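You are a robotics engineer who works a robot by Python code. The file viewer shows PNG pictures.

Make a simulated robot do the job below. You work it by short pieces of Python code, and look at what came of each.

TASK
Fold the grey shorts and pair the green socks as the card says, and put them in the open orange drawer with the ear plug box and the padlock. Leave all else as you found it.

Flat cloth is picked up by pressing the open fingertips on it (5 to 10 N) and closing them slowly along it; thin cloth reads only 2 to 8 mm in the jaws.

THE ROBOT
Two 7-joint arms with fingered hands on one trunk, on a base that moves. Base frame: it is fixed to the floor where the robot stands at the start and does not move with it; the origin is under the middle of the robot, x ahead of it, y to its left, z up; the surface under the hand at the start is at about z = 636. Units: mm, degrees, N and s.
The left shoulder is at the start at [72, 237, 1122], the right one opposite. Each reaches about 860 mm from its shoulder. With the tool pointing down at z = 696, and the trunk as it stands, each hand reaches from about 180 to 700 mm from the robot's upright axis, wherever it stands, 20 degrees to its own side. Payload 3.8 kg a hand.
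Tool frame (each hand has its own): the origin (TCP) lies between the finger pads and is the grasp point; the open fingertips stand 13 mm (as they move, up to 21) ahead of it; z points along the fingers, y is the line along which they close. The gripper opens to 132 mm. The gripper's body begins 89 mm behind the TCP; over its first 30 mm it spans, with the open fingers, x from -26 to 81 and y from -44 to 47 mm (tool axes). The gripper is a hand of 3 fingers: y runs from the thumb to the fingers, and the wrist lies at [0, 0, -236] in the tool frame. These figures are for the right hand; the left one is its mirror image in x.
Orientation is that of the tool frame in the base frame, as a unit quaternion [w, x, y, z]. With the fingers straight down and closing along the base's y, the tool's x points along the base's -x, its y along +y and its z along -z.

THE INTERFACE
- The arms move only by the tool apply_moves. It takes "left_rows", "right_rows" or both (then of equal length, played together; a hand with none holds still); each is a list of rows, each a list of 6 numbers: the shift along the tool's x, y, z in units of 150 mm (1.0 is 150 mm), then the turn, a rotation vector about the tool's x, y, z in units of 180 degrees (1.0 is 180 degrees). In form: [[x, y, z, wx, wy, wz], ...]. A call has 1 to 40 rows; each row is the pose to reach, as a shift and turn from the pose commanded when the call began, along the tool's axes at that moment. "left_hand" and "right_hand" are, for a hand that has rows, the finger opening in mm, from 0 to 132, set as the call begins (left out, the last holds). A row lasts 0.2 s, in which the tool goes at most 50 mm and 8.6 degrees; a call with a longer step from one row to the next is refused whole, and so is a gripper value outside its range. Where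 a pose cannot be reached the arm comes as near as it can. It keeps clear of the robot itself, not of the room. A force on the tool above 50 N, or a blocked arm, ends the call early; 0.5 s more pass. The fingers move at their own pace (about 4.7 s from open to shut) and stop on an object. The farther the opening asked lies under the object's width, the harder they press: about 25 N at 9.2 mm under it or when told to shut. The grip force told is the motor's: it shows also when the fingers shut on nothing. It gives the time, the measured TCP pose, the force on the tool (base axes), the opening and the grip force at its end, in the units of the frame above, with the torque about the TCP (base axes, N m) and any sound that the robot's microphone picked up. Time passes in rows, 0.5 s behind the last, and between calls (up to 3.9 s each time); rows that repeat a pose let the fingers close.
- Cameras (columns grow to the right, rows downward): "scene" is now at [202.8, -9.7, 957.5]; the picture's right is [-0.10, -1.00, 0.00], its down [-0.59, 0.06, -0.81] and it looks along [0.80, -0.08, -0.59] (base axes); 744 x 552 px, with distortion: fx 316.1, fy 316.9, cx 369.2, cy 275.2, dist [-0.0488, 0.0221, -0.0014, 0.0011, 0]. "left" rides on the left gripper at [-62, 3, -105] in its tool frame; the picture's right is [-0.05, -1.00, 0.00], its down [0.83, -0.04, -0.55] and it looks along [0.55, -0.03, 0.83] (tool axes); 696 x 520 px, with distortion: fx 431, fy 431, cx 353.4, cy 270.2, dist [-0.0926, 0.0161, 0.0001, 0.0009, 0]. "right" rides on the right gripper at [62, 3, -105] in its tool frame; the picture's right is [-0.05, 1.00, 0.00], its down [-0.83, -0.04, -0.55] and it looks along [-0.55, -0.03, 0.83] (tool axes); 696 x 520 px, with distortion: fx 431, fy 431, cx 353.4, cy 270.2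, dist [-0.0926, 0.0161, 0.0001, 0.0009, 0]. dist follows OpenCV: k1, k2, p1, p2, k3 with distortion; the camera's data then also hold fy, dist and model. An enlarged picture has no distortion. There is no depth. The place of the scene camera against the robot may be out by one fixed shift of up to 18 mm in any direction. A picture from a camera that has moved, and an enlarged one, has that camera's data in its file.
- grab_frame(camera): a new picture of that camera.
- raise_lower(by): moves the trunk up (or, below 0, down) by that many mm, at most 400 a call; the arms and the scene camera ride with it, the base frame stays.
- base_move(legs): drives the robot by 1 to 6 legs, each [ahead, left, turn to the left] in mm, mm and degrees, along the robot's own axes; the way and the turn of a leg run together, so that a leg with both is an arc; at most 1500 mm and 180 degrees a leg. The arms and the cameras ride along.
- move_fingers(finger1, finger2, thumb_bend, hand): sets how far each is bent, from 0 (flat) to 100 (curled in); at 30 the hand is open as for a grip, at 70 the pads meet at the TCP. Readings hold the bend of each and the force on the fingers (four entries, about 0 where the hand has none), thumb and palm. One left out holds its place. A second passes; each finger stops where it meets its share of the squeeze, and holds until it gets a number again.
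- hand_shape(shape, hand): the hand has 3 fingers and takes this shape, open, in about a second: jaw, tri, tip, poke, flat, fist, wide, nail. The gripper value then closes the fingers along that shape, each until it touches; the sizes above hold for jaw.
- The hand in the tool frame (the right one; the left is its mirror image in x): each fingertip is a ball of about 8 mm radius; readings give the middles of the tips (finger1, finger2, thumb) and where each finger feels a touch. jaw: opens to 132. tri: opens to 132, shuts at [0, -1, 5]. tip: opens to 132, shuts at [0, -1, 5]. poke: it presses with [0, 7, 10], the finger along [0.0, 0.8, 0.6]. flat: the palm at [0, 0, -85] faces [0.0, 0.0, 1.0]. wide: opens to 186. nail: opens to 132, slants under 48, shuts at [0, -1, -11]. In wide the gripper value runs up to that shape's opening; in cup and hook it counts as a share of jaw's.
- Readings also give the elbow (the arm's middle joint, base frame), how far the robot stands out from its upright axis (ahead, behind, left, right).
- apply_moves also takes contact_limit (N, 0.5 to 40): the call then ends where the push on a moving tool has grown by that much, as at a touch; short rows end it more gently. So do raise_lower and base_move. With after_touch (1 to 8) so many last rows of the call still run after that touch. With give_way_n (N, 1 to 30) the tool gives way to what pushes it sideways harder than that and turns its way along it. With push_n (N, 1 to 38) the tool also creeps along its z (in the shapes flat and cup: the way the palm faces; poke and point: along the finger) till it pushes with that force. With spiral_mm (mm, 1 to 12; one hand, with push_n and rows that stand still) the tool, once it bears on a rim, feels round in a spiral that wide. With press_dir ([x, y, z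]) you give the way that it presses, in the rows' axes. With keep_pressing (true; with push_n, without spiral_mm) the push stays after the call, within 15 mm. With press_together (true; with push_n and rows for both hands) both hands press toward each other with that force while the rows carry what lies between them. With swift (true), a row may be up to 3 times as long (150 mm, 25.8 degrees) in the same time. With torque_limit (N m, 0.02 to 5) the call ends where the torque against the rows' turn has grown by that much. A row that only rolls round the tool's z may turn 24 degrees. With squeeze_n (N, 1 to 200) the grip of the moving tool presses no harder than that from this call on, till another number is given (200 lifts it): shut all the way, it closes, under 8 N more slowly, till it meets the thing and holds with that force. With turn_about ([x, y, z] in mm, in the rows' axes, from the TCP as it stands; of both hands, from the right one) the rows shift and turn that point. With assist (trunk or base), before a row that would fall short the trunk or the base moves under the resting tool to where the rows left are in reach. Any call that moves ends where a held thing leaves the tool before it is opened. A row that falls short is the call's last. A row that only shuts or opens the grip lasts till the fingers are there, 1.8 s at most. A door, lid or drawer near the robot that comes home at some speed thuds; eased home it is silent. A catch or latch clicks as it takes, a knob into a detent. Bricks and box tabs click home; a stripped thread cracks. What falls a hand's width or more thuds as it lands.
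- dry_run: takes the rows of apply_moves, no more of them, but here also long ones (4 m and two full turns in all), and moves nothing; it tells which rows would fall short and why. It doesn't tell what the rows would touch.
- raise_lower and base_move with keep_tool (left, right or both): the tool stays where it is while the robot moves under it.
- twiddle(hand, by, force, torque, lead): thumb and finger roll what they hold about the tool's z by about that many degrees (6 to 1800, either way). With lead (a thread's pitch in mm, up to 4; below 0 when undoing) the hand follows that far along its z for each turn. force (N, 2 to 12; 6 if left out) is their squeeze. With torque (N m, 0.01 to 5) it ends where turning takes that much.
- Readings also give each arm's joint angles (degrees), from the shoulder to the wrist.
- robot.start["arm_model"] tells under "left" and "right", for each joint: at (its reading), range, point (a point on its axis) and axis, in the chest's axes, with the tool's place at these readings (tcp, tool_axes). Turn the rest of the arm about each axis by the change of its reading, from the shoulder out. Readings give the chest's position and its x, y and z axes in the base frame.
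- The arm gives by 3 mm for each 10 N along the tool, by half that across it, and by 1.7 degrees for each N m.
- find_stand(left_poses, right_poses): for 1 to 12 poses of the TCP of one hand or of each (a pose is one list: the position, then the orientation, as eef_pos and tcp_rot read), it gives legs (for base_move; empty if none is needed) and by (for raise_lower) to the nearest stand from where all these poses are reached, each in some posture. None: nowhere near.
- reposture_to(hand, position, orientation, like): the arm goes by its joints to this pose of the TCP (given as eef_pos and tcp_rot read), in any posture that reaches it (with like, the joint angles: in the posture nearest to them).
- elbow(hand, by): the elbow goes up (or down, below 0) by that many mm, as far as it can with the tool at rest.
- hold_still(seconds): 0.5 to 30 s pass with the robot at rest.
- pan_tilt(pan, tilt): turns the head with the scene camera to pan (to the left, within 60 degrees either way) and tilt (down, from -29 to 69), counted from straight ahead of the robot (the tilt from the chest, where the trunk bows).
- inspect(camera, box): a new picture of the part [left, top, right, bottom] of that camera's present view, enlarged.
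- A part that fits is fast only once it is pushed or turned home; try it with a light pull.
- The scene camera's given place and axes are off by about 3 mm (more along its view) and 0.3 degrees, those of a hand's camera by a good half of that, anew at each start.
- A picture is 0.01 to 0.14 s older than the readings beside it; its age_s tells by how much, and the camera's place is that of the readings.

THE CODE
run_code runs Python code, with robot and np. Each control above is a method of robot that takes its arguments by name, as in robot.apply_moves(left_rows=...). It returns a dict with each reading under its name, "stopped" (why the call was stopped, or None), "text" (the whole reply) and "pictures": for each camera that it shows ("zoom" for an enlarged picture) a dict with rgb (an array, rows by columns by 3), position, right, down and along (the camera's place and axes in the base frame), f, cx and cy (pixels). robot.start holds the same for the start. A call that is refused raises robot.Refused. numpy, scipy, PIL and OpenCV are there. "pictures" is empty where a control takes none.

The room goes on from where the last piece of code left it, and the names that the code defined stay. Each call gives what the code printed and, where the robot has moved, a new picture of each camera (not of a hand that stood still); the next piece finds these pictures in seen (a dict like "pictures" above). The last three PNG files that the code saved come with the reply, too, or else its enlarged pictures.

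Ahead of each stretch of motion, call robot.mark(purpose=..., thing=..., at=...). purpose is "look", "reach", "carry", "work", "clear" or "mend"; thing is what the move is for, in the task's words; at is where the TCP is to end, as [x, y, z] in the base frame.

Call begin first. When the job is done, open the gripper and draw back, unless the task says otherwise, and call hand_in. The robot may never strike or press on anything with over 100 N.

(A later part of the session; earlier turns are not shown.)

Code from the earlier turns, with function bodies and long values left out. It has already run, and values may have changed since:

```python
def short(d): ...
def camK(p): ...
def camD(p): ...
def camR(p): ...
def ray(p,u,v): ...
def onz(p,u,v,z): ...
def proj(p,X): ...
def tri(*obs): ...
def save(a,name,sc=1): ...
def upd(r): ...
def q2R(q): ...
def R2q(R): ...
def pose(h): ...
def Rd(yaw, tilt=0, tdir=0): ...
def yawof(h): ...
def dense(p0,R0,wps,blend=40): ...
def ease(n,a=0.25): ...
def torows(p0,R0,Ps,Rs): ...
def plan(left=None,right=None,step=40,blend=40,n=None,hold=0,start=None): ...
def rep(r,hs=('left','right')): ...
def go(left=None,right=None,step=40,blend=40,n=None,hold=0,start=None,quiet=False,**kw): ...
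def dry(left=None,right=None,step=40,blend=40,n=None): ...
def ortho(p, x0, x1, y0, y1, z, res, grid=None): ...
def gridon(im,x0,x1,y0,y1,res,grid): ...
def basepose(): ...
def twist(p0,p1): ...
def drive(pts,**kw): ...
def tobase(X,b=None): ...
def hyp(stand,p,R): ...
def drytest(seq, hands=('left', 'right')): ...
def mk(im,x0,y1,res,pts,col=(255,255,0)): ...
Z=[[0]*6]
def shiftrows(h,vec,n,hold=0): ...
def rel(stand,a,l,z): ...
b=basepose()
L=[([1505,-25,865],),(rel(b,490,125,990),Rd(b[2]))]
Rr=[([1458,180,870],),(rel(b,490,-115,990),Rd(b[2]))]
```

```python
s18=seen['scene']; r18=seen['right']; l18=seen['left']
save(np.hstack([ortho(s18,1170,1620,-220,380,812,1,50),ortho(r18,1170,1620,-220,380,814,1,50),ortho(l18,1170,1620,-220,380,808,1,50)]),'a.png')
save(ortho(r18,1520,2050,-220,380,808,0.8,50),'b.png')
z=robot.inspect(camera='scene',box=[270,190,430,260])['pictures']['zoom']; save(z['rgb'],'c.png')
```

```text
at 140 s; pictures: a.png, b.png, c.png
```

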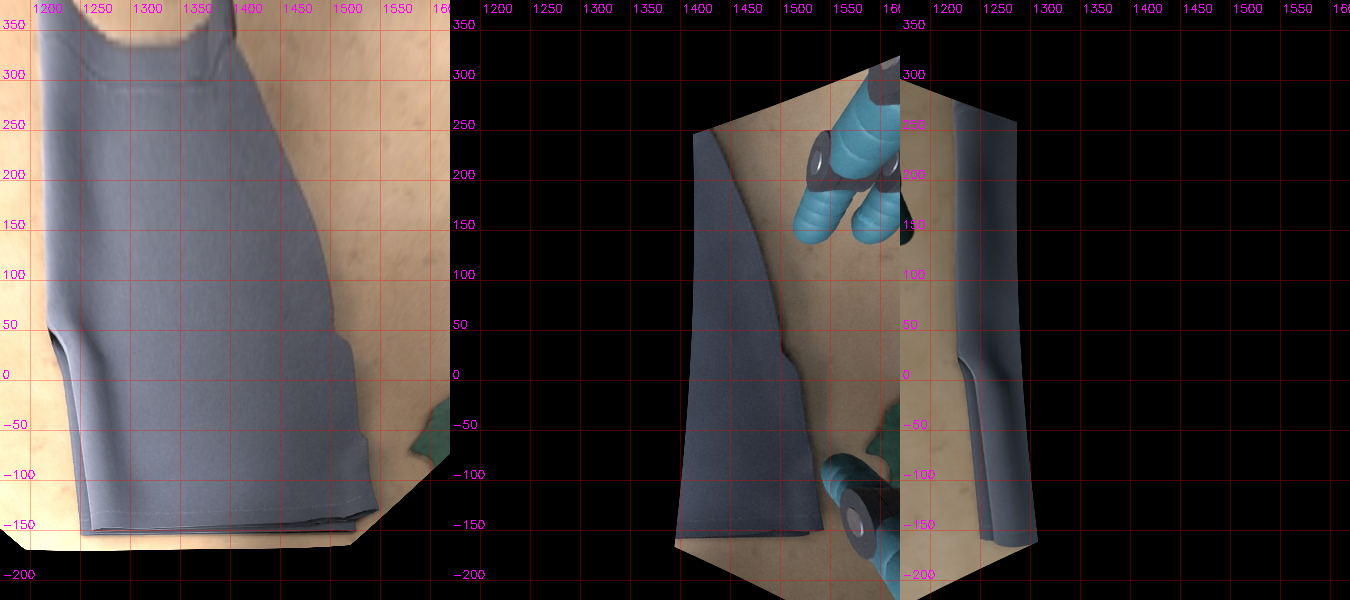

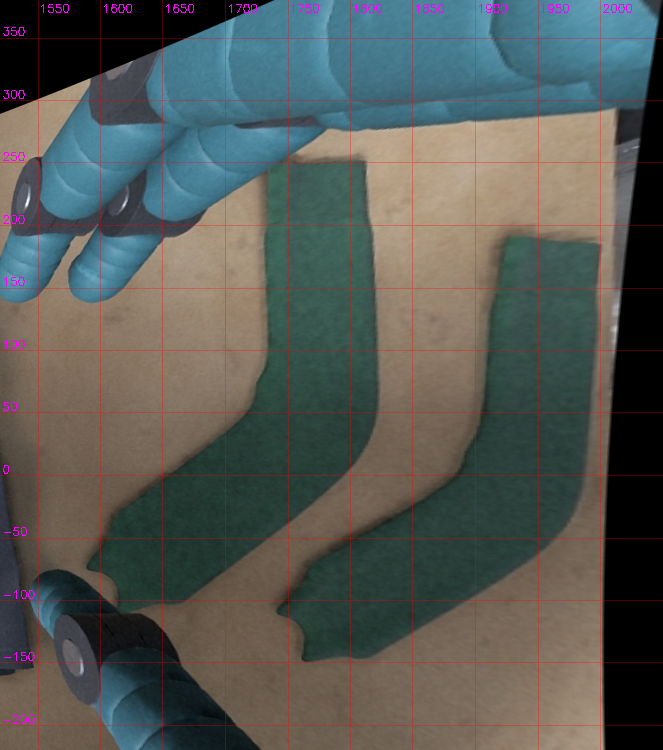

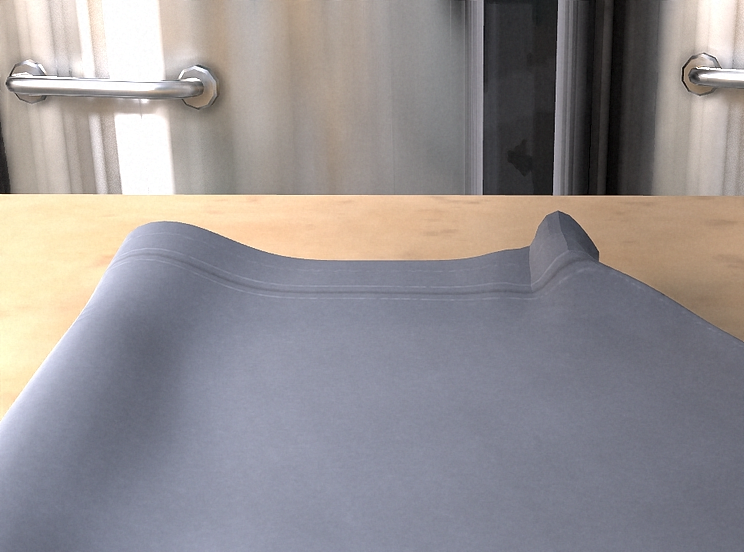

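```python
robot.mark(purpose='reach',thing='grey shorts',at=[1462,89,824])
L=[([1252,72,890],Rd(93.5)),([1256,77,832],Rd(93.5))]
Rr=[([1464,84,890],Rd(93.5)),([1462,89,836],Rd(93.5))]
dry(left=L+[([1256,77,815],)],right=Rr+[([1462,89,820],)])
```

```text
every row is in reach
left fingertips at the last pose, as now bent (base frame): [[1265.0, 124.0, 810.0], [1241.0, 124.0, 810.0], [1259.0, 28.0, 811.0]]
right fingertips at the last pose, as now bent (base frame): [[1447.0, 136.0, 815.0], [1471.0, 138.0, 815.0], [1465.0, 40.0, 816.0]]
at 140 s; pictures: scene
```

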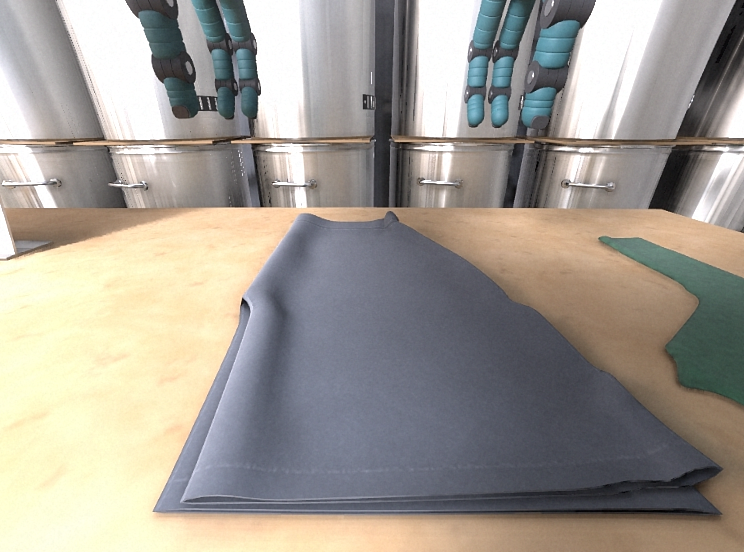

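```python
L=[([1252,72,890],Rd(93.5)),([1256,77,826],Rd(93.5))]
Rr=[([1464,84,890],Rd(93.5)),([1462,89,831],Rd(93.5))]
r=go(left=L,right=Rr,step=34,blend=20,left_hand=72,right_hand=72,quiet=True)
r=upd(robot.apply_moves(left_rows=Z*6,right_rows=Z*6,push_n=7)); rep(r)
```

```text
t 143.9 stopped None
left [1256.4, 76.2, 813.3] yaw 93.6 F [-0.6, 0.1, 6.8] w 71.0 gf 0.0 ff [0.1, 0.0, 0.0, 0.0, 0.0, 0.0] 
   tips [[-11.9, 43.9, 5.3], [12.0, 43.9, 5.1], [-0.2, -43.9, 4.0]] J [92.5, 45.5, -71.2, 89.7, -98.4, 85.2, -113.1] elb [1004.0, -81.9, 1077.9]
right [1462.3, 89.2, 821.3] yaw 93.7 F [1.5, -1.2, 8.2] w 71.5 gf 0.0 ff [0.0, 0.0, 0.0, 0.0, 0.0, 0.0] 
   tips [[11.6, 42.6, 5.1], [-12.3, 43.4, 5.2], [0.6, -44.5, 4.0]] J [92.0, 45.9, -69.0, 88.2, -99.0, 86.8, -121.5] elb [1711.0, -75.9, 1076.9]
  > left joints allow a turn about the tool's z of: [60.0, -300.0]
  > right joints allow a turn about the tool's z of: [300.0, -50.0]
at 144 s; pictures: scene, right, left
```

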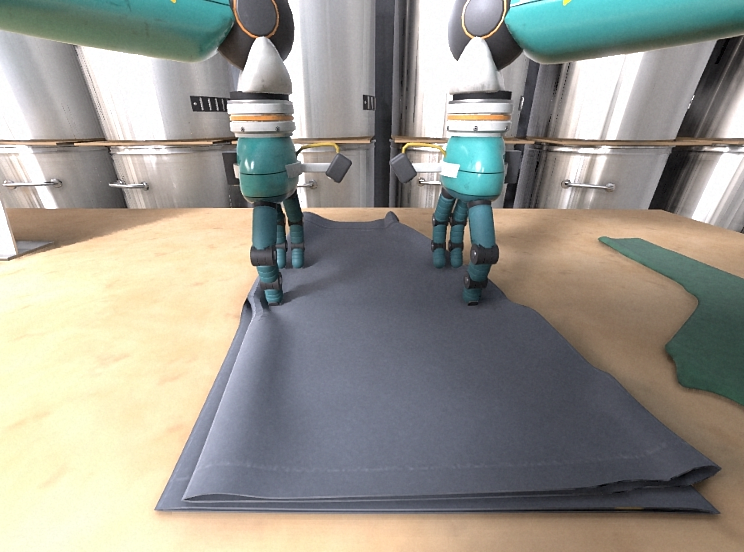

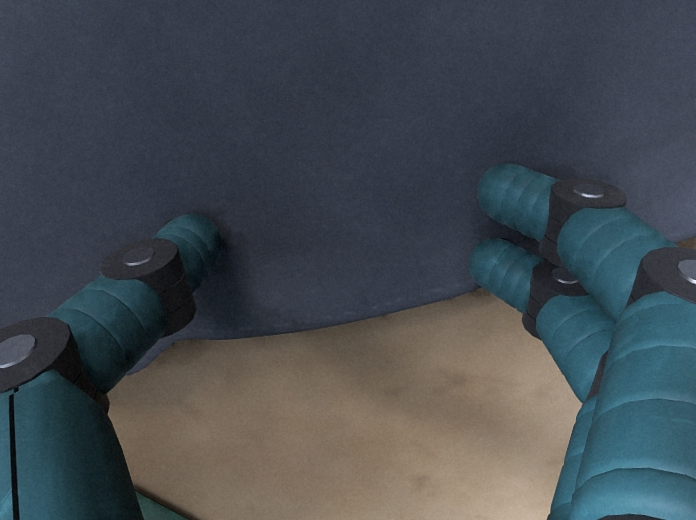

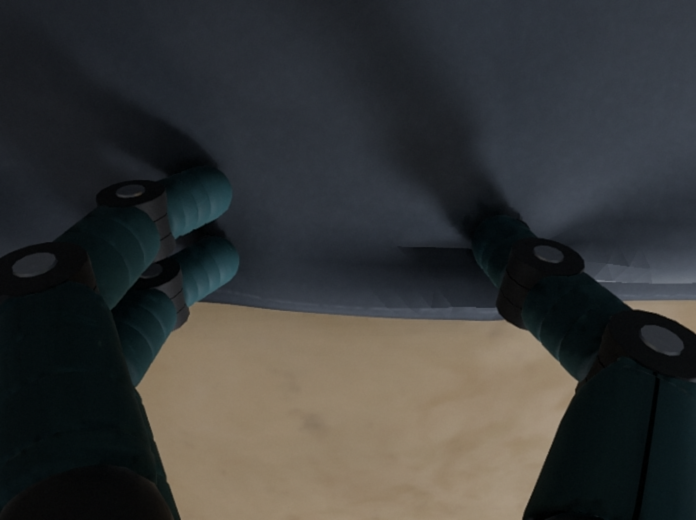

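```python
robot.mark(purpose='work',thing='grey shorts',at=[1462,89,821])
r=upd(robot.apply_moves(left_rows=Z*14,right_rows=Z*14,left_hand=0,right_hand=0,push_n=7,squeeze_n=200)); rep(r)
```

```text
t 150.9 stopped None
left [1257.6, 76.5, 813.9] yaw 93.7 F [0.9, -0.1, 7.1] w 14.6 gf 25.1 ff [0.1, 0.0, 0.0, 0.0, 0.0, 0.0] 
   tips [[-12.2, -4.3, 3.0], [12.2, -5.0, 2.7], [0.0, -26.6, 2.4]] J [92.6, 45.3, -71.1, 89.5, -98.2, 85.2, -113.1] elb [1005.0, -82.2, 1077.1]
right [1461.6, 89.3, 821.5] yaw 93.8 F [0.4, -0.3, 7.0] w 5.5 gf 25.2 ff [0.0, 0.0, 0.0, 0.0, 0.1, 0.0] 
   tips [[11.8, 8.3, 3.6], [-12.5, 8.5, 4.9], [-0.8, -11.2, 4.2]] J [92.1, 45.7, -68.9, 87.9, -98.7, 87.0, -121.8] elb [1709.9, -76.0, 1076.9]
  > left joints allow a turn about the tool's z of: [60.0, -300.0]
  > right joints allow a turn about the tool's z of: [300.0, -50.0]
at 151 s; pictures: scene, right, left
```

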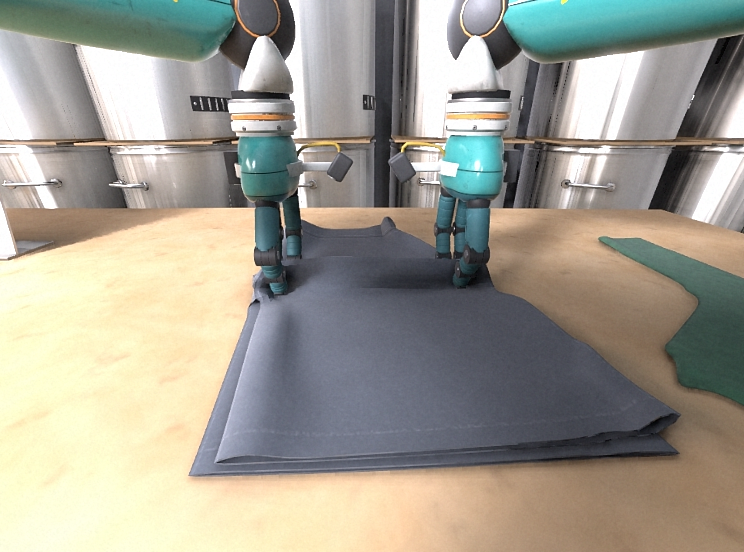

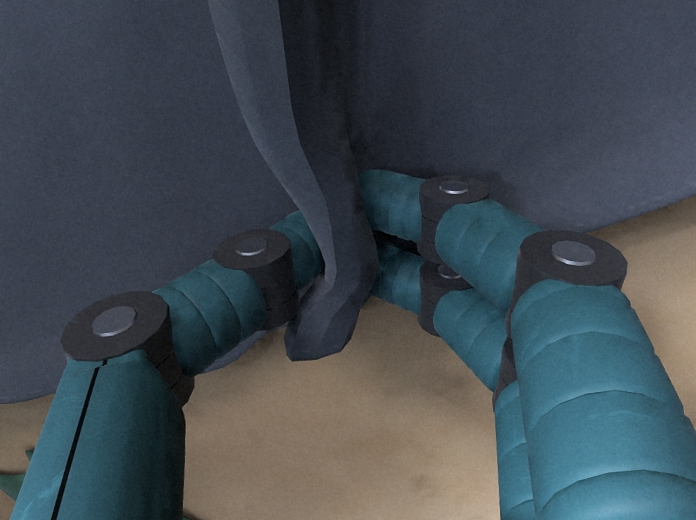

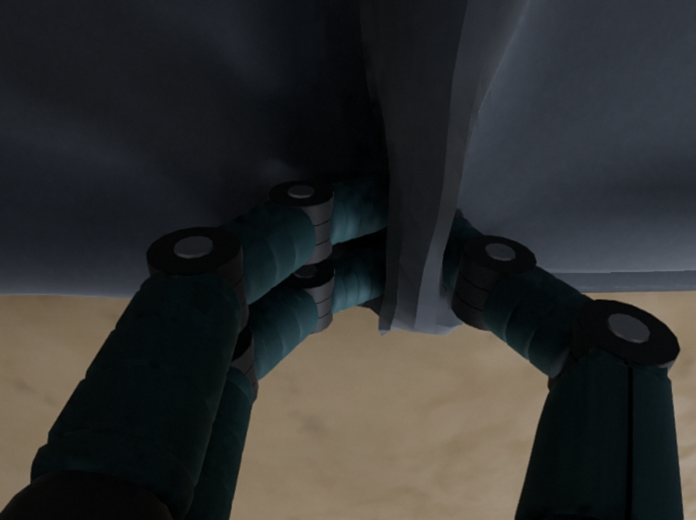

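```python
robot.mark(purpose='work',thing='grey shorts',at=[1462,89,960])
r=go(left=[([1257.5,76.5,952],)],right=[([1461.6,89.3,960],)],step=18)
```

```text
t 153.4 stopped None
left [1256.8, 77.2, 948.5] yaw 93.6 F [0.8, 0.1, -1.2] w 12.2 gf 25.4 ff [0.0, 0.0, 0.0, 0.0, 0.1, 0.0] 
   tips [[-12.2, -4.3, 3.0], [12.0, -3.0, 3.1], [-0.2, -26.0, 3.0]] J [103.8, 49.0, -64.7, 91.0, -88.0, 97.4, -112.2] elb [1004.1, -78.0, 1145.1]
right [1461.8, 89.3, 956.6] yaw 93.9 F [-1.1, 0.2, -0.8] w 4.9 gf 24.9 ff [0.0, 0.0, 0.0, 0.0, 0.1, 0.0] 
   tips [[11.9, 9.0, 5.5], [-12.5, 8.5, 4.9], [-0.8, -11.2, 4.2]] J [103.3, 49.3, -62.7, 88.7, -88.6, 99.1, -121.1] elb [1710.1, -70.9, 1144.1]
  > left joints allow a turn about the tool's z of: [60.0, -280.0]
  > right joints allow a turn about the tool's z of: [290.0, -50.0]
at 154 s; pictures: scene, right, left
```

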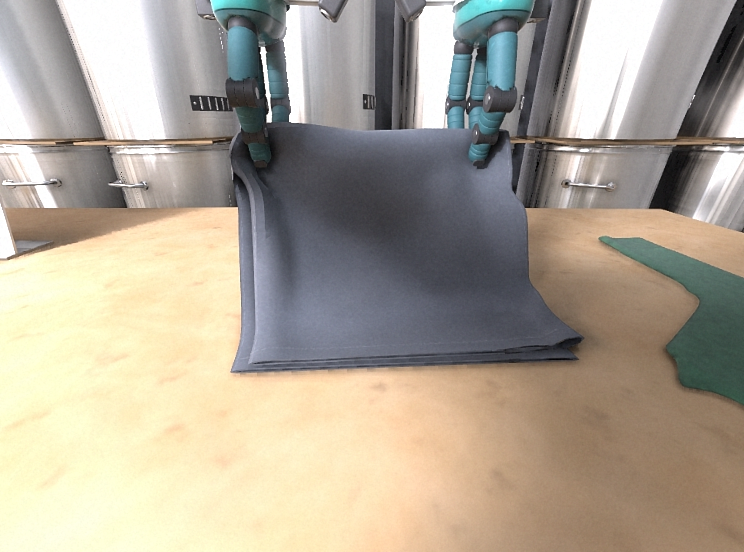

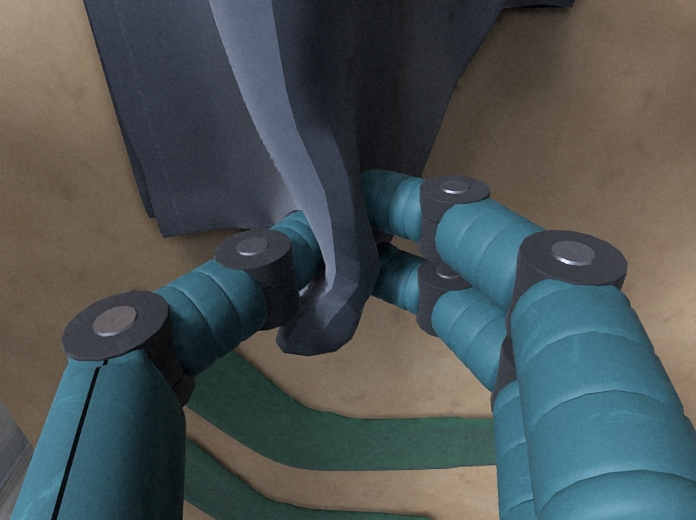

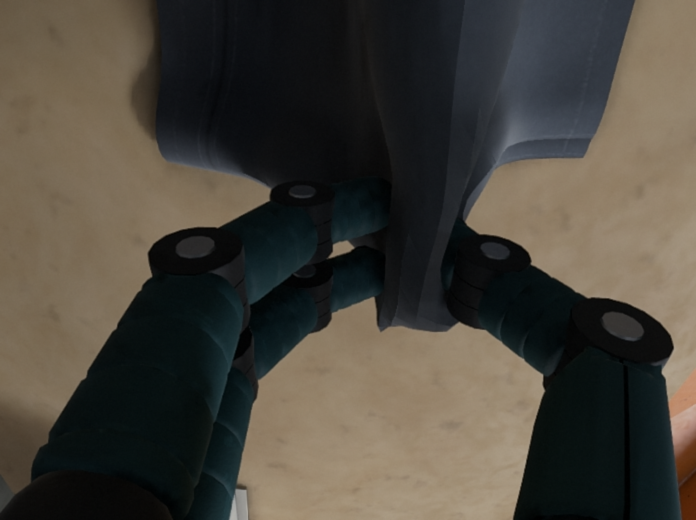

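```python
b=basepose()
robot.mark(purpose='carry',thing='grey shorts',at=[700,-350,1070])
L=[([1259,76.5,1030],),([1300,66,1064],)]
Rr=[([1463,89.3,1038],),([1504,78.8,1072],)]
dry(left=L,right=Rr)
r=go(left=L,right=Rr,step=26,blend=25,quiet=True)
r=drive([(1245,-505,180)])
r=upd(robot.pan_tilt(pan=-5,tilt=38))
```

```text
every row is in reach
left fingertips at the last pose, as now bent (base frame): [[1312.0, 62.0, 1061.0], [1288.0, 60.0, 1061.0], [1302.0, 39.0, 1061.0]]
right fingertips at the last pose, as now bent (base frame): [[1491.0, 87.0, 1067.0], [1515.0, 88.0, 1067.0], [1504.0, 68.0, 1068.0]]
legs [[ 46.6 131.8  89.4]]
base [1243.9, -501.2, 178.1] out [580.0, 280.0, 370.0, 440.0]
t 160.6 stopped None
left [730.9, -539.1, 1063.3] yaw -179.1 F [-0.2, 0.5, -1.4] w 11.7 gf 24.6 ff [0.1, 0.0, 0.0, 0.0, 0.1, 0.1] 
   tips [[-11.8, -4.9, 2.7], [11.6, -5.2, 3.0], [0.1, -24.5, 3.1]] J [121.0, 45.4, -68.9, 82.9, -75.5, 102.5, -110.5] elb [862.9, -797.0, 1229.1]
right [726.2, -335.0, 1071.3] yaw -179.0 F [0.2, -0.9, -1.1] w 4.4 gf 25.2 ff [0.1, 0.0, 0.0, 0.1, 0.1, 0.0] 
   tips [[11.9, 9.0, 5.5], [-12.5, 8.5, 4.9], [-0.5, -9.9, 4.3]] J [119.6, 58.5, -70.2, 86.8, -74.1, 103.0, -125.3] elb [912.1, -114.1, 1232.9]
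at 162 s; pictures: scene, right, left
```

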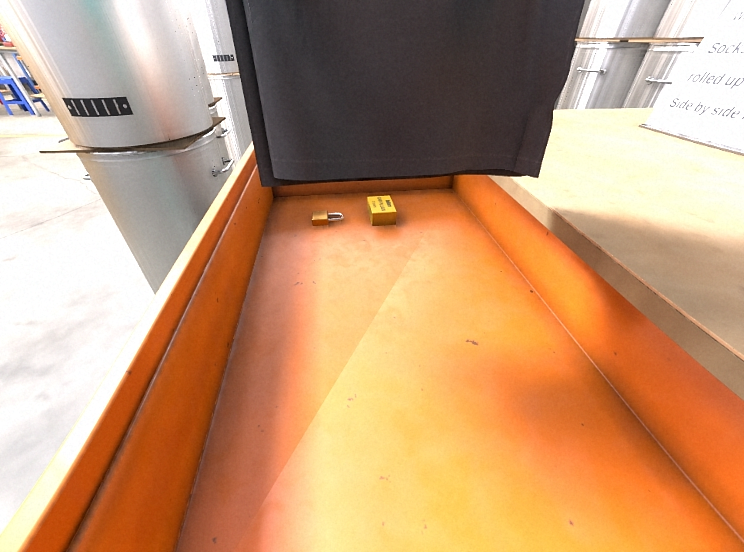

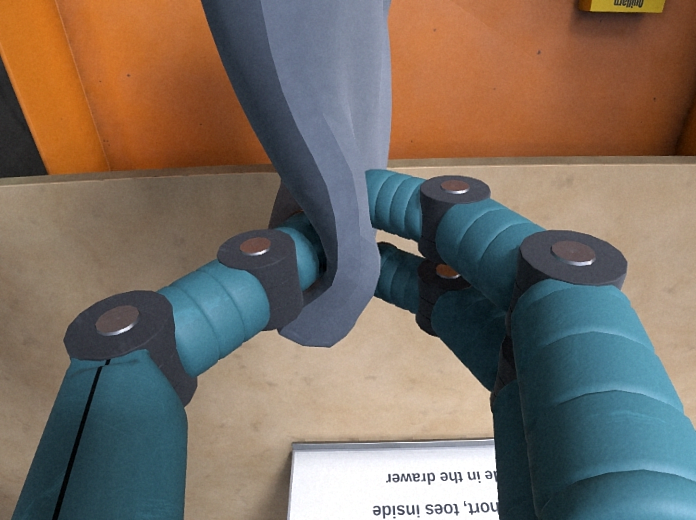

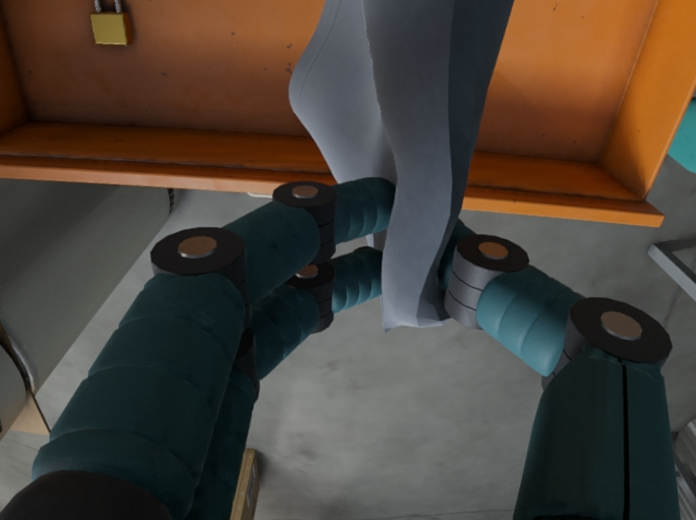

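```python
s19=seen['scene']; r19=seen['right']; l19=seen['left']
def onx(p,u,v,x):
    o,d=ray(p,u,v); return o+d*(x-o[0])/d[0]
print('hem',onx(s19,262,186,750),onx(s19,538,177,745))
print('floor front',onz(s19,274,197,640),onz(s19,180,530,640),'back',onz(s19,453,190,640),onz(s19,743,538,640))
print('table edge',onz(s19,548,208,808),onz(s19,743,378,808),onz(r19,0,177,805),onz(r19,695,156,805))
print('left cam floor corner',onz(l19,600,163,632),onz(l19,28,122,632),'fascia',onz(l19,660,226,768),onz(l19,0,177,768),'box',onz(s19,385,225,640),'lock',onz(s19,325,225,640))
print('waist corner',tri((l19,290,90),(s19,300,170)))
```

```text
hem [ 750.   -552.11  844.68] [ 745.   -271.34  839.18]
floor front [ 302.81 -629.79  640.  ] [ 955.28 -632.34  640.  ] back [ 314.9  -184.73  640.  ] [1010.63 -182.41  640.  ]
table edge [ 755.66 -254.94  808.  ] [ 968.14 -267.04  808.  ] [1069.67 -267.61  805.  ] [ 410.22 -264.47  805.  ]
left cam floor corner [1066.3  -642.93  632.  ] [ 319.21 -634.15  632.  ] fascia [1076.51 -663.95  768.  ] [ 371.78 -652.37  768.  ] box [ 473.2  -384.37  640.  ] lock [ 458.1  -507.56  640.  ]
waist corner (array([ 685.18, -531.66,  837.39]), [10.5, 10.5])
at 162 s; pictures: none, as the robot has not moved
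```

```python
def two(x,z,tilt=0,dz=-8): return ([x+4,-551,z+dz],Rd(181,tilt,180)),([x,-347,z],Rd(181,tilt,180))
W=[two(635,960),two(618,890),two(670,856),two(720,826,3),two(780,779,10),two(840,724,18),two(890,674,27)]
dry(left=[w[0] for w in W],right=[w[1] for w in W],step=45,blend=10)
```

```text
every row is in reach
left fingertips at the last pose, as now bent (base frame): [[897.0, -539.0, 661.0], [897.0, -563.0, 661.0], [915.0, -550.0, 652.0]]
right fingertips at the last pose, as now bent (base frame): [[880.0, -359.0, 674.0], [880.0, -335.0, 674.0], [897.0, -347.0, 666.0]]
at 163 s; pictures: scene
```

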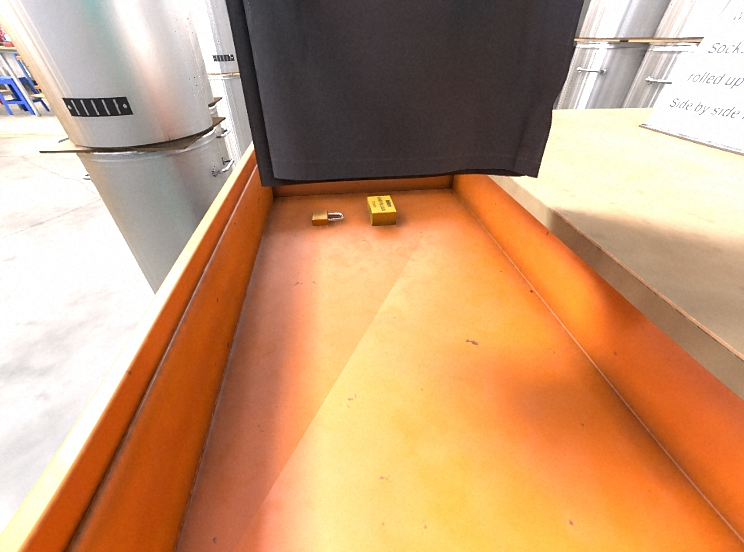

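```python
def two(x,z,tilt=0,dz=-8): return ([x-7,-552,z+dz],Rd(181,tilt,180)),([x,-348,z],Rd(181,tilt,180))
robot.mark(purpose='carry',thing='grey shorts',at=[890,-348,674])
W=[two(690,1050),two(630,950),two(620,888)]
r=go(left=[w[0] for w in W],right=[w[1] for w in W],step=28,blend=25,quiet=True)
W=[two(670,858),two(722,828,3)]
r=go(left=[w[0] for w in W],right=[w[1] for w in W],step=16,blend=10)
```

```text
t 168.3 stopped None
left [714.6, -552.6, 819.7] yaw -178.9 F [0.2, 1.1, -1.0] w 11.7 gf 25.4 ff [0.0, 0.1, 0.0, 0.1, 0.0, 0.1] 
   tips [[-11.8, -4.9, 2.7], [12.1, -4.7, 3.2], [0.1, -24.5, 3.1]] J [99.4, 43.2, -79.1, 89.7, -96.5, 80.1, -108.3] elb [855.0, -819.0, 1104.1]
right [722.0, -348.4, 828.1] yaw -179.0 F [0.1, -1.1, -0.6] w 4.2 gf 25.0 ff [0.0, 0.0, 0.0, 0.1, 0.0, 0.0] 
   tips [[11.9, 9.0, 5.5], [-12.5, 8.5, 4.9], [-0.5, -9.9, 4.3]] J [98.5, 54.2, -80.0, 96.0, -94.5, 77.8, -118.8] elb [899.9, -105.0, 1119.7]
  > left joints allow a turn about the tool's z of: [60.0, -280.0]
  > right joints allow a turn about the tool's z of: [290.0, -50.0]
at 169 s; pictures: scene, right, left
```

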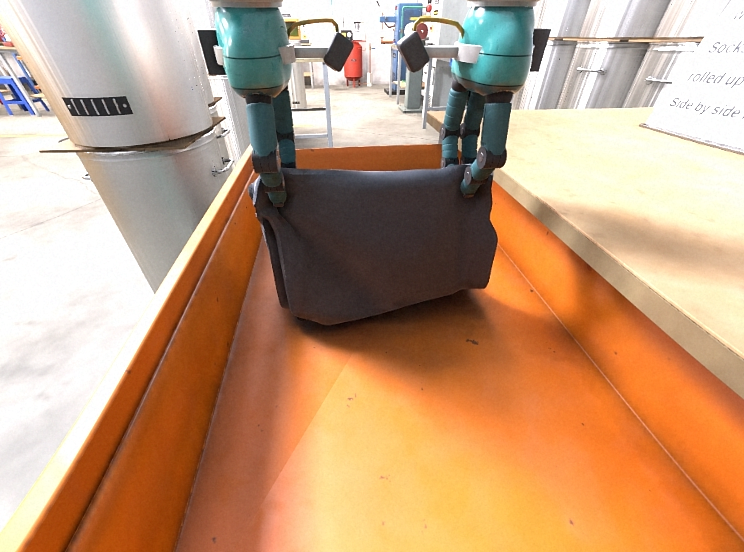

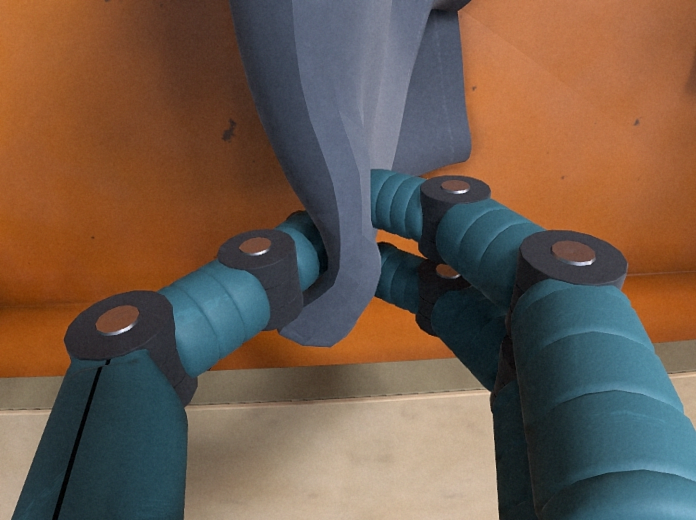

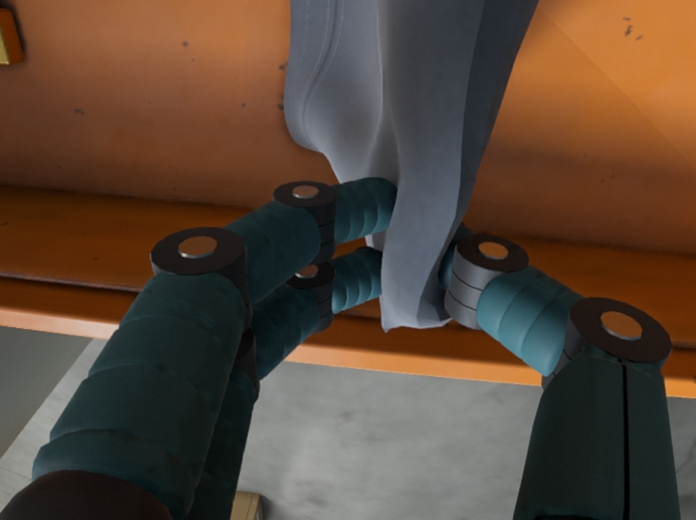

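```python
W=[two(782,781,10),two(842,726,18),two(892,682,27)]
r=go(left=[w[0] for w in W],right=[w[1] for w in W],step=18,blend=15)
```

```text
t 172.2 stopped None
left [885.2, -551.9, 674.9] yaw -179.0 F [-0.4, 1.7, 0.8] w 11.7 gf 25.1 ff [0.0, 0.0, 0.0, 0.1, 0.0, 0.1] 
   tips [[-11.8, -4.9, 2.7], [12.1, -4.7, 3.2], [0.2, -25.0, 2.2]] J [80.7, 35.4, -100.7, 122.9, -154.8, 87.8, -59.0] elb [887.2, -813.8, 982.0]
right [892.3, -347.9, 682.4] yaw -178.9 F [-0.4, -1.7, -0.5] w 3.9 gf 25.0 ff [0.1, 0.0, 0.0, 0.0, 0.0, 0.0] 
   tips [[11.9, 9.0, 5.5], [-12.3, 10.2, 4.8], [0.0, -10.0, 2.8]] J [72.4, 53.0, -96.8, 132.0, -162.5, 81.8, -72.4] elb [957.0, -69.9, 993.9]
  > left joints allow a turn about the tool's z of: [170.0, -250.0]
  > right joints allow a turn about the tool's z of: [250.0, -150.0]
at 172 s; pictures: scene, right, left
```

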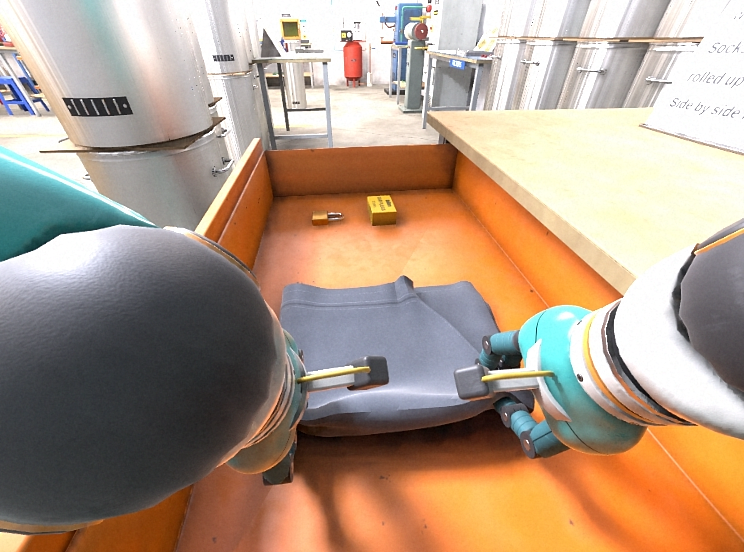

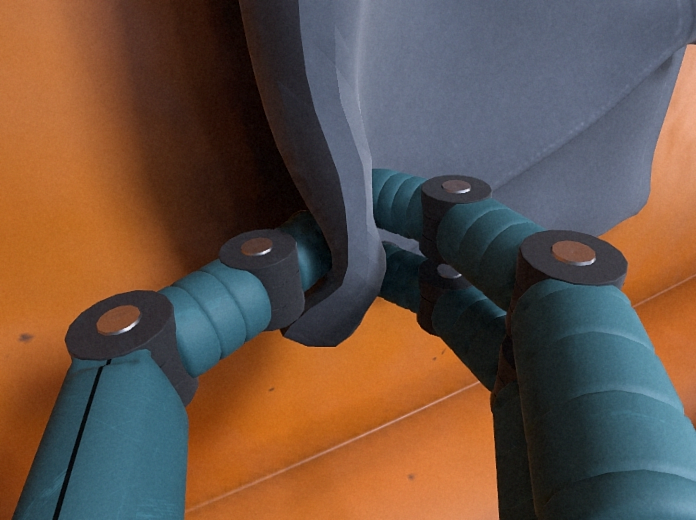

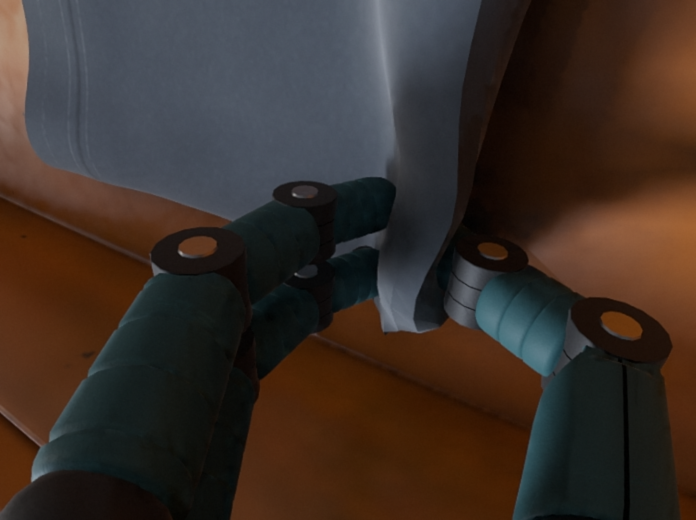

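```python
robot.mark(purpose='clear',thing='grey shorts',at=[860,-340,930])
W1=[two(906,682,24)]
W2=[two(925,700,18),two(920,780,8),two(850,930,0)]
dry(left=[w[0] for w in W1+W2],right=[w[1] for w in W1+W2],blend=5)
r=go(left=[w[0] for w in W1],right=[w[1] for w in W1],n=5,left_hand=64,right_hand=64,quiet=True)
r=go(left=[w[0] for w in W2],right=[w[1] for w in W2],step=30,blend=15)
```

```text
every row is in reach
left fingertips at the last pose, as now bent (base frame): [[848.0, -540.0, 918.0], [848.0, -564.0, 918.0], [868.0, -552.0, 919.0]]
right fingertips at the last pose, as now bent (base frame): [[841.0, -359.0, 925.0], [840.0, -335.0, 925.0], [860.0, -347.0, 927.0]]
t 176.5 stopped None
left [842.2, -551.9, 922.1] yaw -179.4 F [0.1, -0.2, -0.4] w 64.2 gf 0.1 ff [0.0, 0.1, 0.1, 0.1, 0.0, 0.1] 
   tips [[-12.0, 41.1, 5.5], [11.3, 40.4, 5.9], [0.5, -40.7, 4.2]] J [104.1, 50.9, -69.2, 117.5, -86.0, 91.5, -88.0] elb [864.1, -851.0, 1148.2]
right [849.2, -348.6, 930.1] yaw -178.9 F [0.3, -0.1, -0.1] w 64.5 gf 0.1 ff [0.0, 0.1, 0.0, 0.1, 0.0, 0.1] 
   tips [[12.2, 39.7, 5.4], [-12.6, 39.8, 4.9], [-0.3, -41.9, 4.3]] J [103.9, 66.0, -71.0, 123.7, -82.5, 88.1, -101.9] elb [932.1, -61.1, 1171.9]
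  > left joints allow a turn about the tool's z of: [80.0, -260.0]
  > right joints allow a turn about the tool's z of: [270.0, -70.0]
at 176 s; pictures: scene, right, left
```

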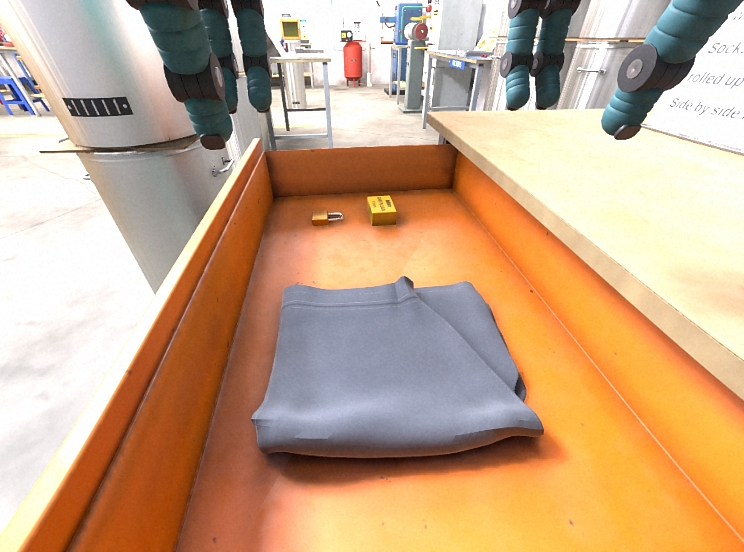

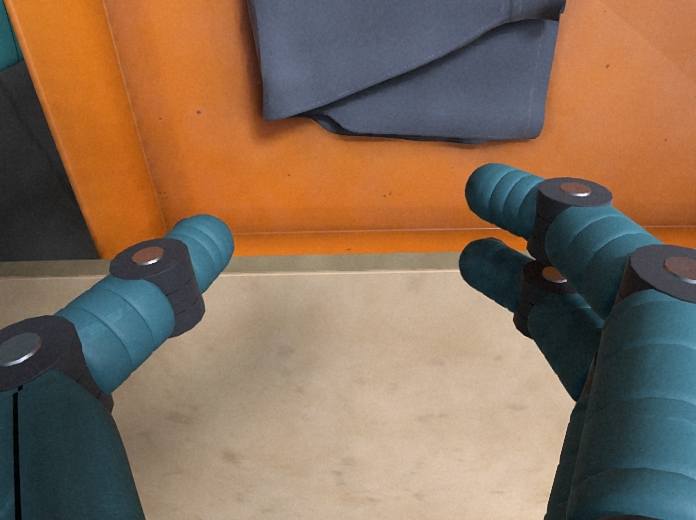

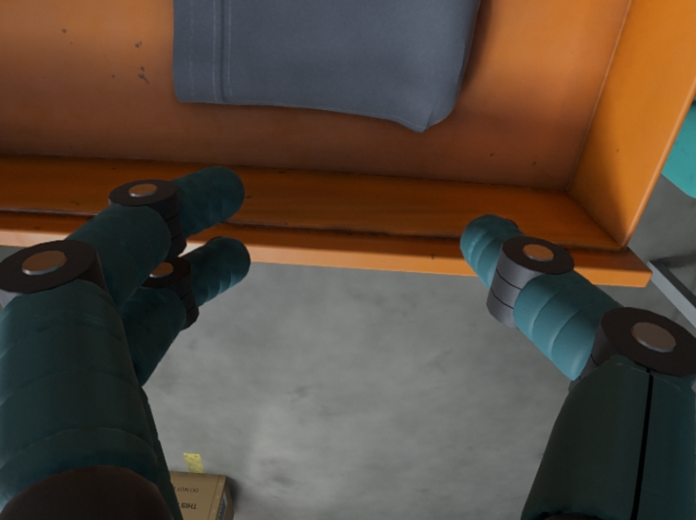

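```python
s20=seen['scene']; r20=seen['right']; l20=seen['left']
save(np.hstack([ortho(s20,600,1000,-660,-220,655,0.9,50),ortho(r20,600,1000,-660,-220,652,0.9,50),ortho(l20,600,1000,-660,-220,648,0.9,50)]),'a.png')
z=robot.inspect(camera='scene',box=[230,250,570,490])['pictures']['zoom']; save(z['rgb'],'b.png')
print(tri((s20,544,432),(r20,264,120)),tri((s20,470,282),(r20,541,137)),tri((s20,283,290),(l20,176,97)),tri((s20,251,416),(l20,421,131)))
```

```text
(array([ 928.01, -317.84,  675.67]), [4.6, 4.6]) (array([ 684.02, -289.63,  650.36]), [4.7, 4.7]) (array([ 703.51, -565.34,  678.18]), [1.1, 1.1]) (array([ 895.36, -573.96,  699.65]), [3.0, 3.0])
at 176 s; pictures: a.png, b.png
```

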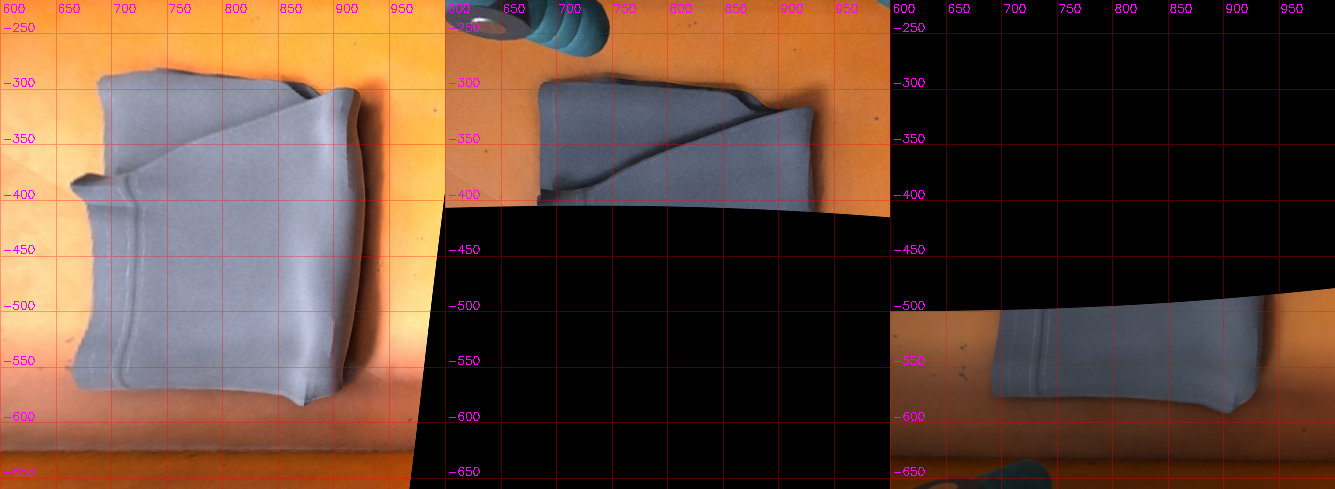

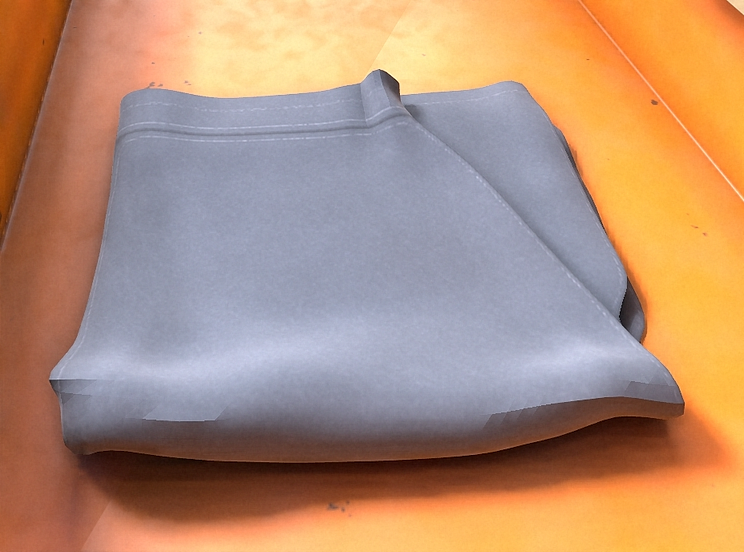

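```python
z=robot.inspect(camera='right',box=[400,0,600,150])
z=robot.inspect(camera='right',box=[230,20,430,170])
z=robot.inspect(camera='left',box=[140,0,500,160])
```

```text
at 176 s; pictures: 154_zoom.png, 155_zoom.png, 156_zoom.png
```

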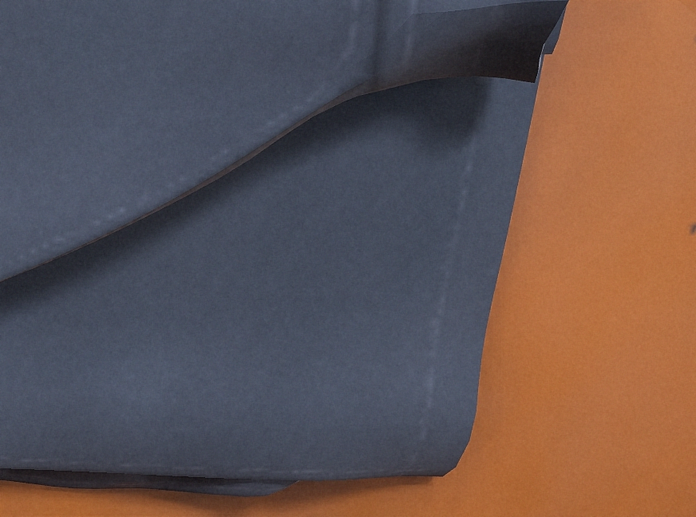

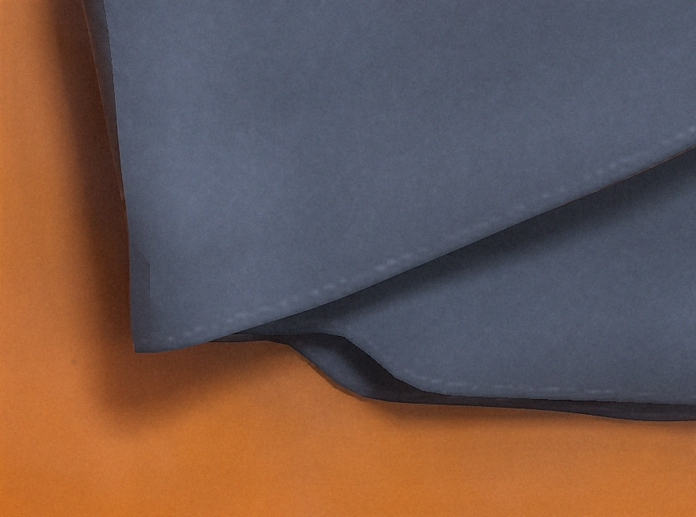

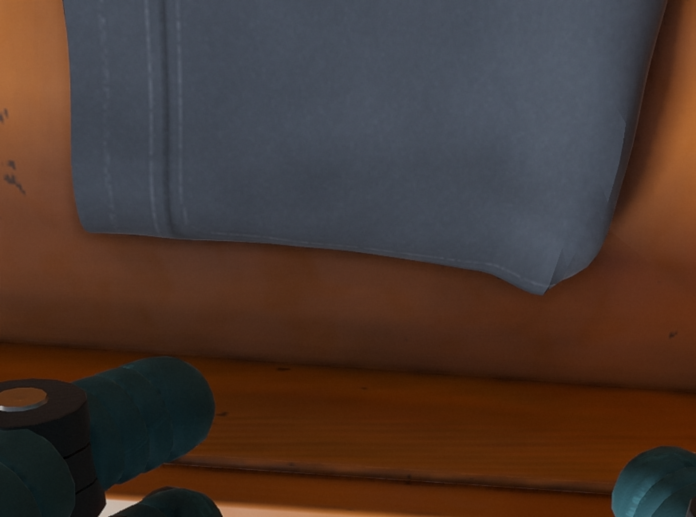

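```python
robot.mark(purpose='reach',thing='green socks',at=[1957,150,900])
r=drive([(1540,-530,152),(1835,-455,130)])
r=upd(robot.pan_tilt(pan=-32,tilt=26))
```

```text
legs [[-296.   -49.1  -26.1]
 [-183.2 -245.4  -22. ]]
base [1797.3, -452.6, 133.5] out [480.0, 280.0, 420.0, 490.0]
t 185.1 stopped stopped in leg 2: the robot was blocked (the scanner: something stands in the base's way); the commanded pose is now the measured one
left [1477.2, -207.0, 922.3] yaw 135.8 F [0.1, -0.3, 0.0] w 64.2 gf 0.0 ff [0.0, 0.0, 0.1, 0.0, 0.0, 0.1] 
   tips [[-12.0, 41.1, 5.5], [11.3, 40.4, 5.9], [0.5, -40.7, 4.2]] J [104.1, 50.9, -69.2, 117.5, -86.1, 91.5, -87.9] elb [1282.0, -434.1, 1148.0]
right [1625.4, -68.1, 929.8] yaw 136.2 F [0.2, -0.2, 0.0] w 64.5 gf 0.0 ff [0.0, 0.1, 0.0, 0.1, 0.0, 0.0] 
   tips [[12.2, 39.7, 5.4], [-12.6, 39.8, 4.9], [-0.3, -41.9, 4.3]] J [103.9, 65.9, -71.1, 123.7, -82.6, 88.1, -101.7] elb [1887.1, 76.9, 1172.0]
  > stops so far: 1
  > stopped in leg 2: the robot was blocked (the scanner: something stands in the base's way); the commanded pose is now the measured one
at 186 s; pictures: scene, right, left
```

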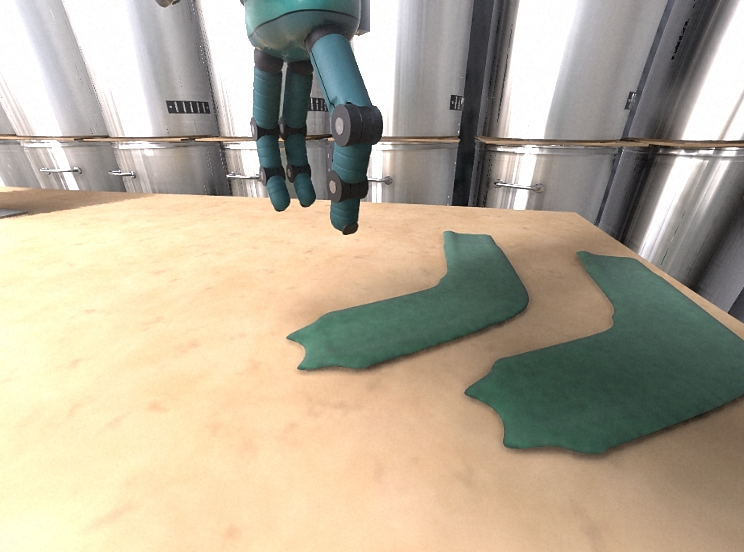

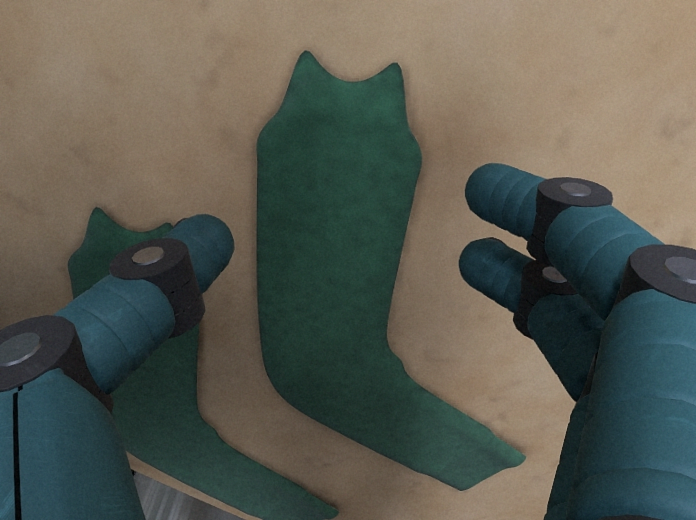

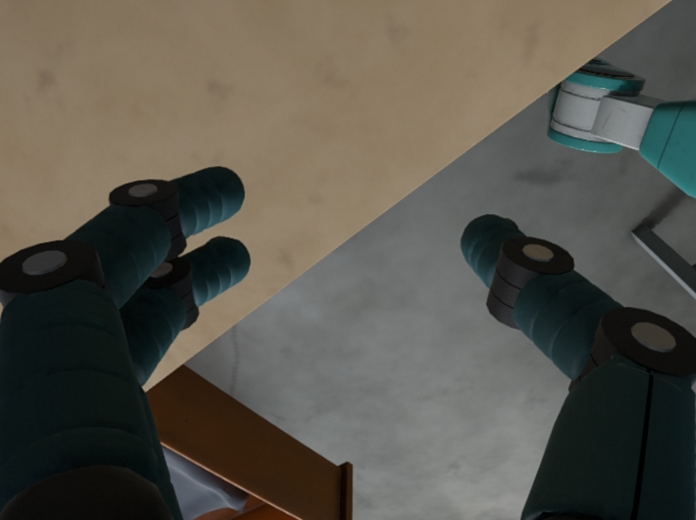

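```python
s21=seen['scene']; r21=seen['right']
save(np.hstack([ortho(r21,1540,2040,-200,300,808,0.8,50),ortho(s21,1540,2040,-200,300,811,0.8,50)]),'a.png')
print(tri((r21,305,51),(s21,298,369)),tri((r21,397,63),(s21,287,337)),tri((r21,96,208),(s21,505,446)),tri((r21,525,458),(s21,445,232)),tri((r21,462,490),(s21,491,235)))
z=robot.inspect(camera='scene',box=[450,340,650,480])['pictures']['zoom']; save(z['rgb'],'b.png')
b=basepose()
for st in [b,(1790,-455,118)]:
    drytest([(st,([1785,-108,880],Rd(211)),([1958,150,880],Rd(86))),(st,([1785,-108,812],Rd(211)),([1958,150,818],Rd(86))),(st,([1745,-100,930],Rd(214)),([1900,185,930],Rd(90))),(st,([1633,-68,820],Rd(218)),([1774,214,826],Rd(93)))])
```

```text
(array([1616.34, -109.35,  813.28]), [2.8, 2.8]) (array([1590.7 ,  -73.45,  812.45]), [3.2, 3.2]) (array([1758.79, -147.97,  816.84]), [1.3, 1.3]) (array([1731.82,  244.35,  813.88]), [0.6, 0.6]) (array([1806.03,  246.37,  812.85]), [0.9, 0.9])
every row is in reach
--
every row is in reach
--
at 186 s; pictures: scene, a.png, b.png
```

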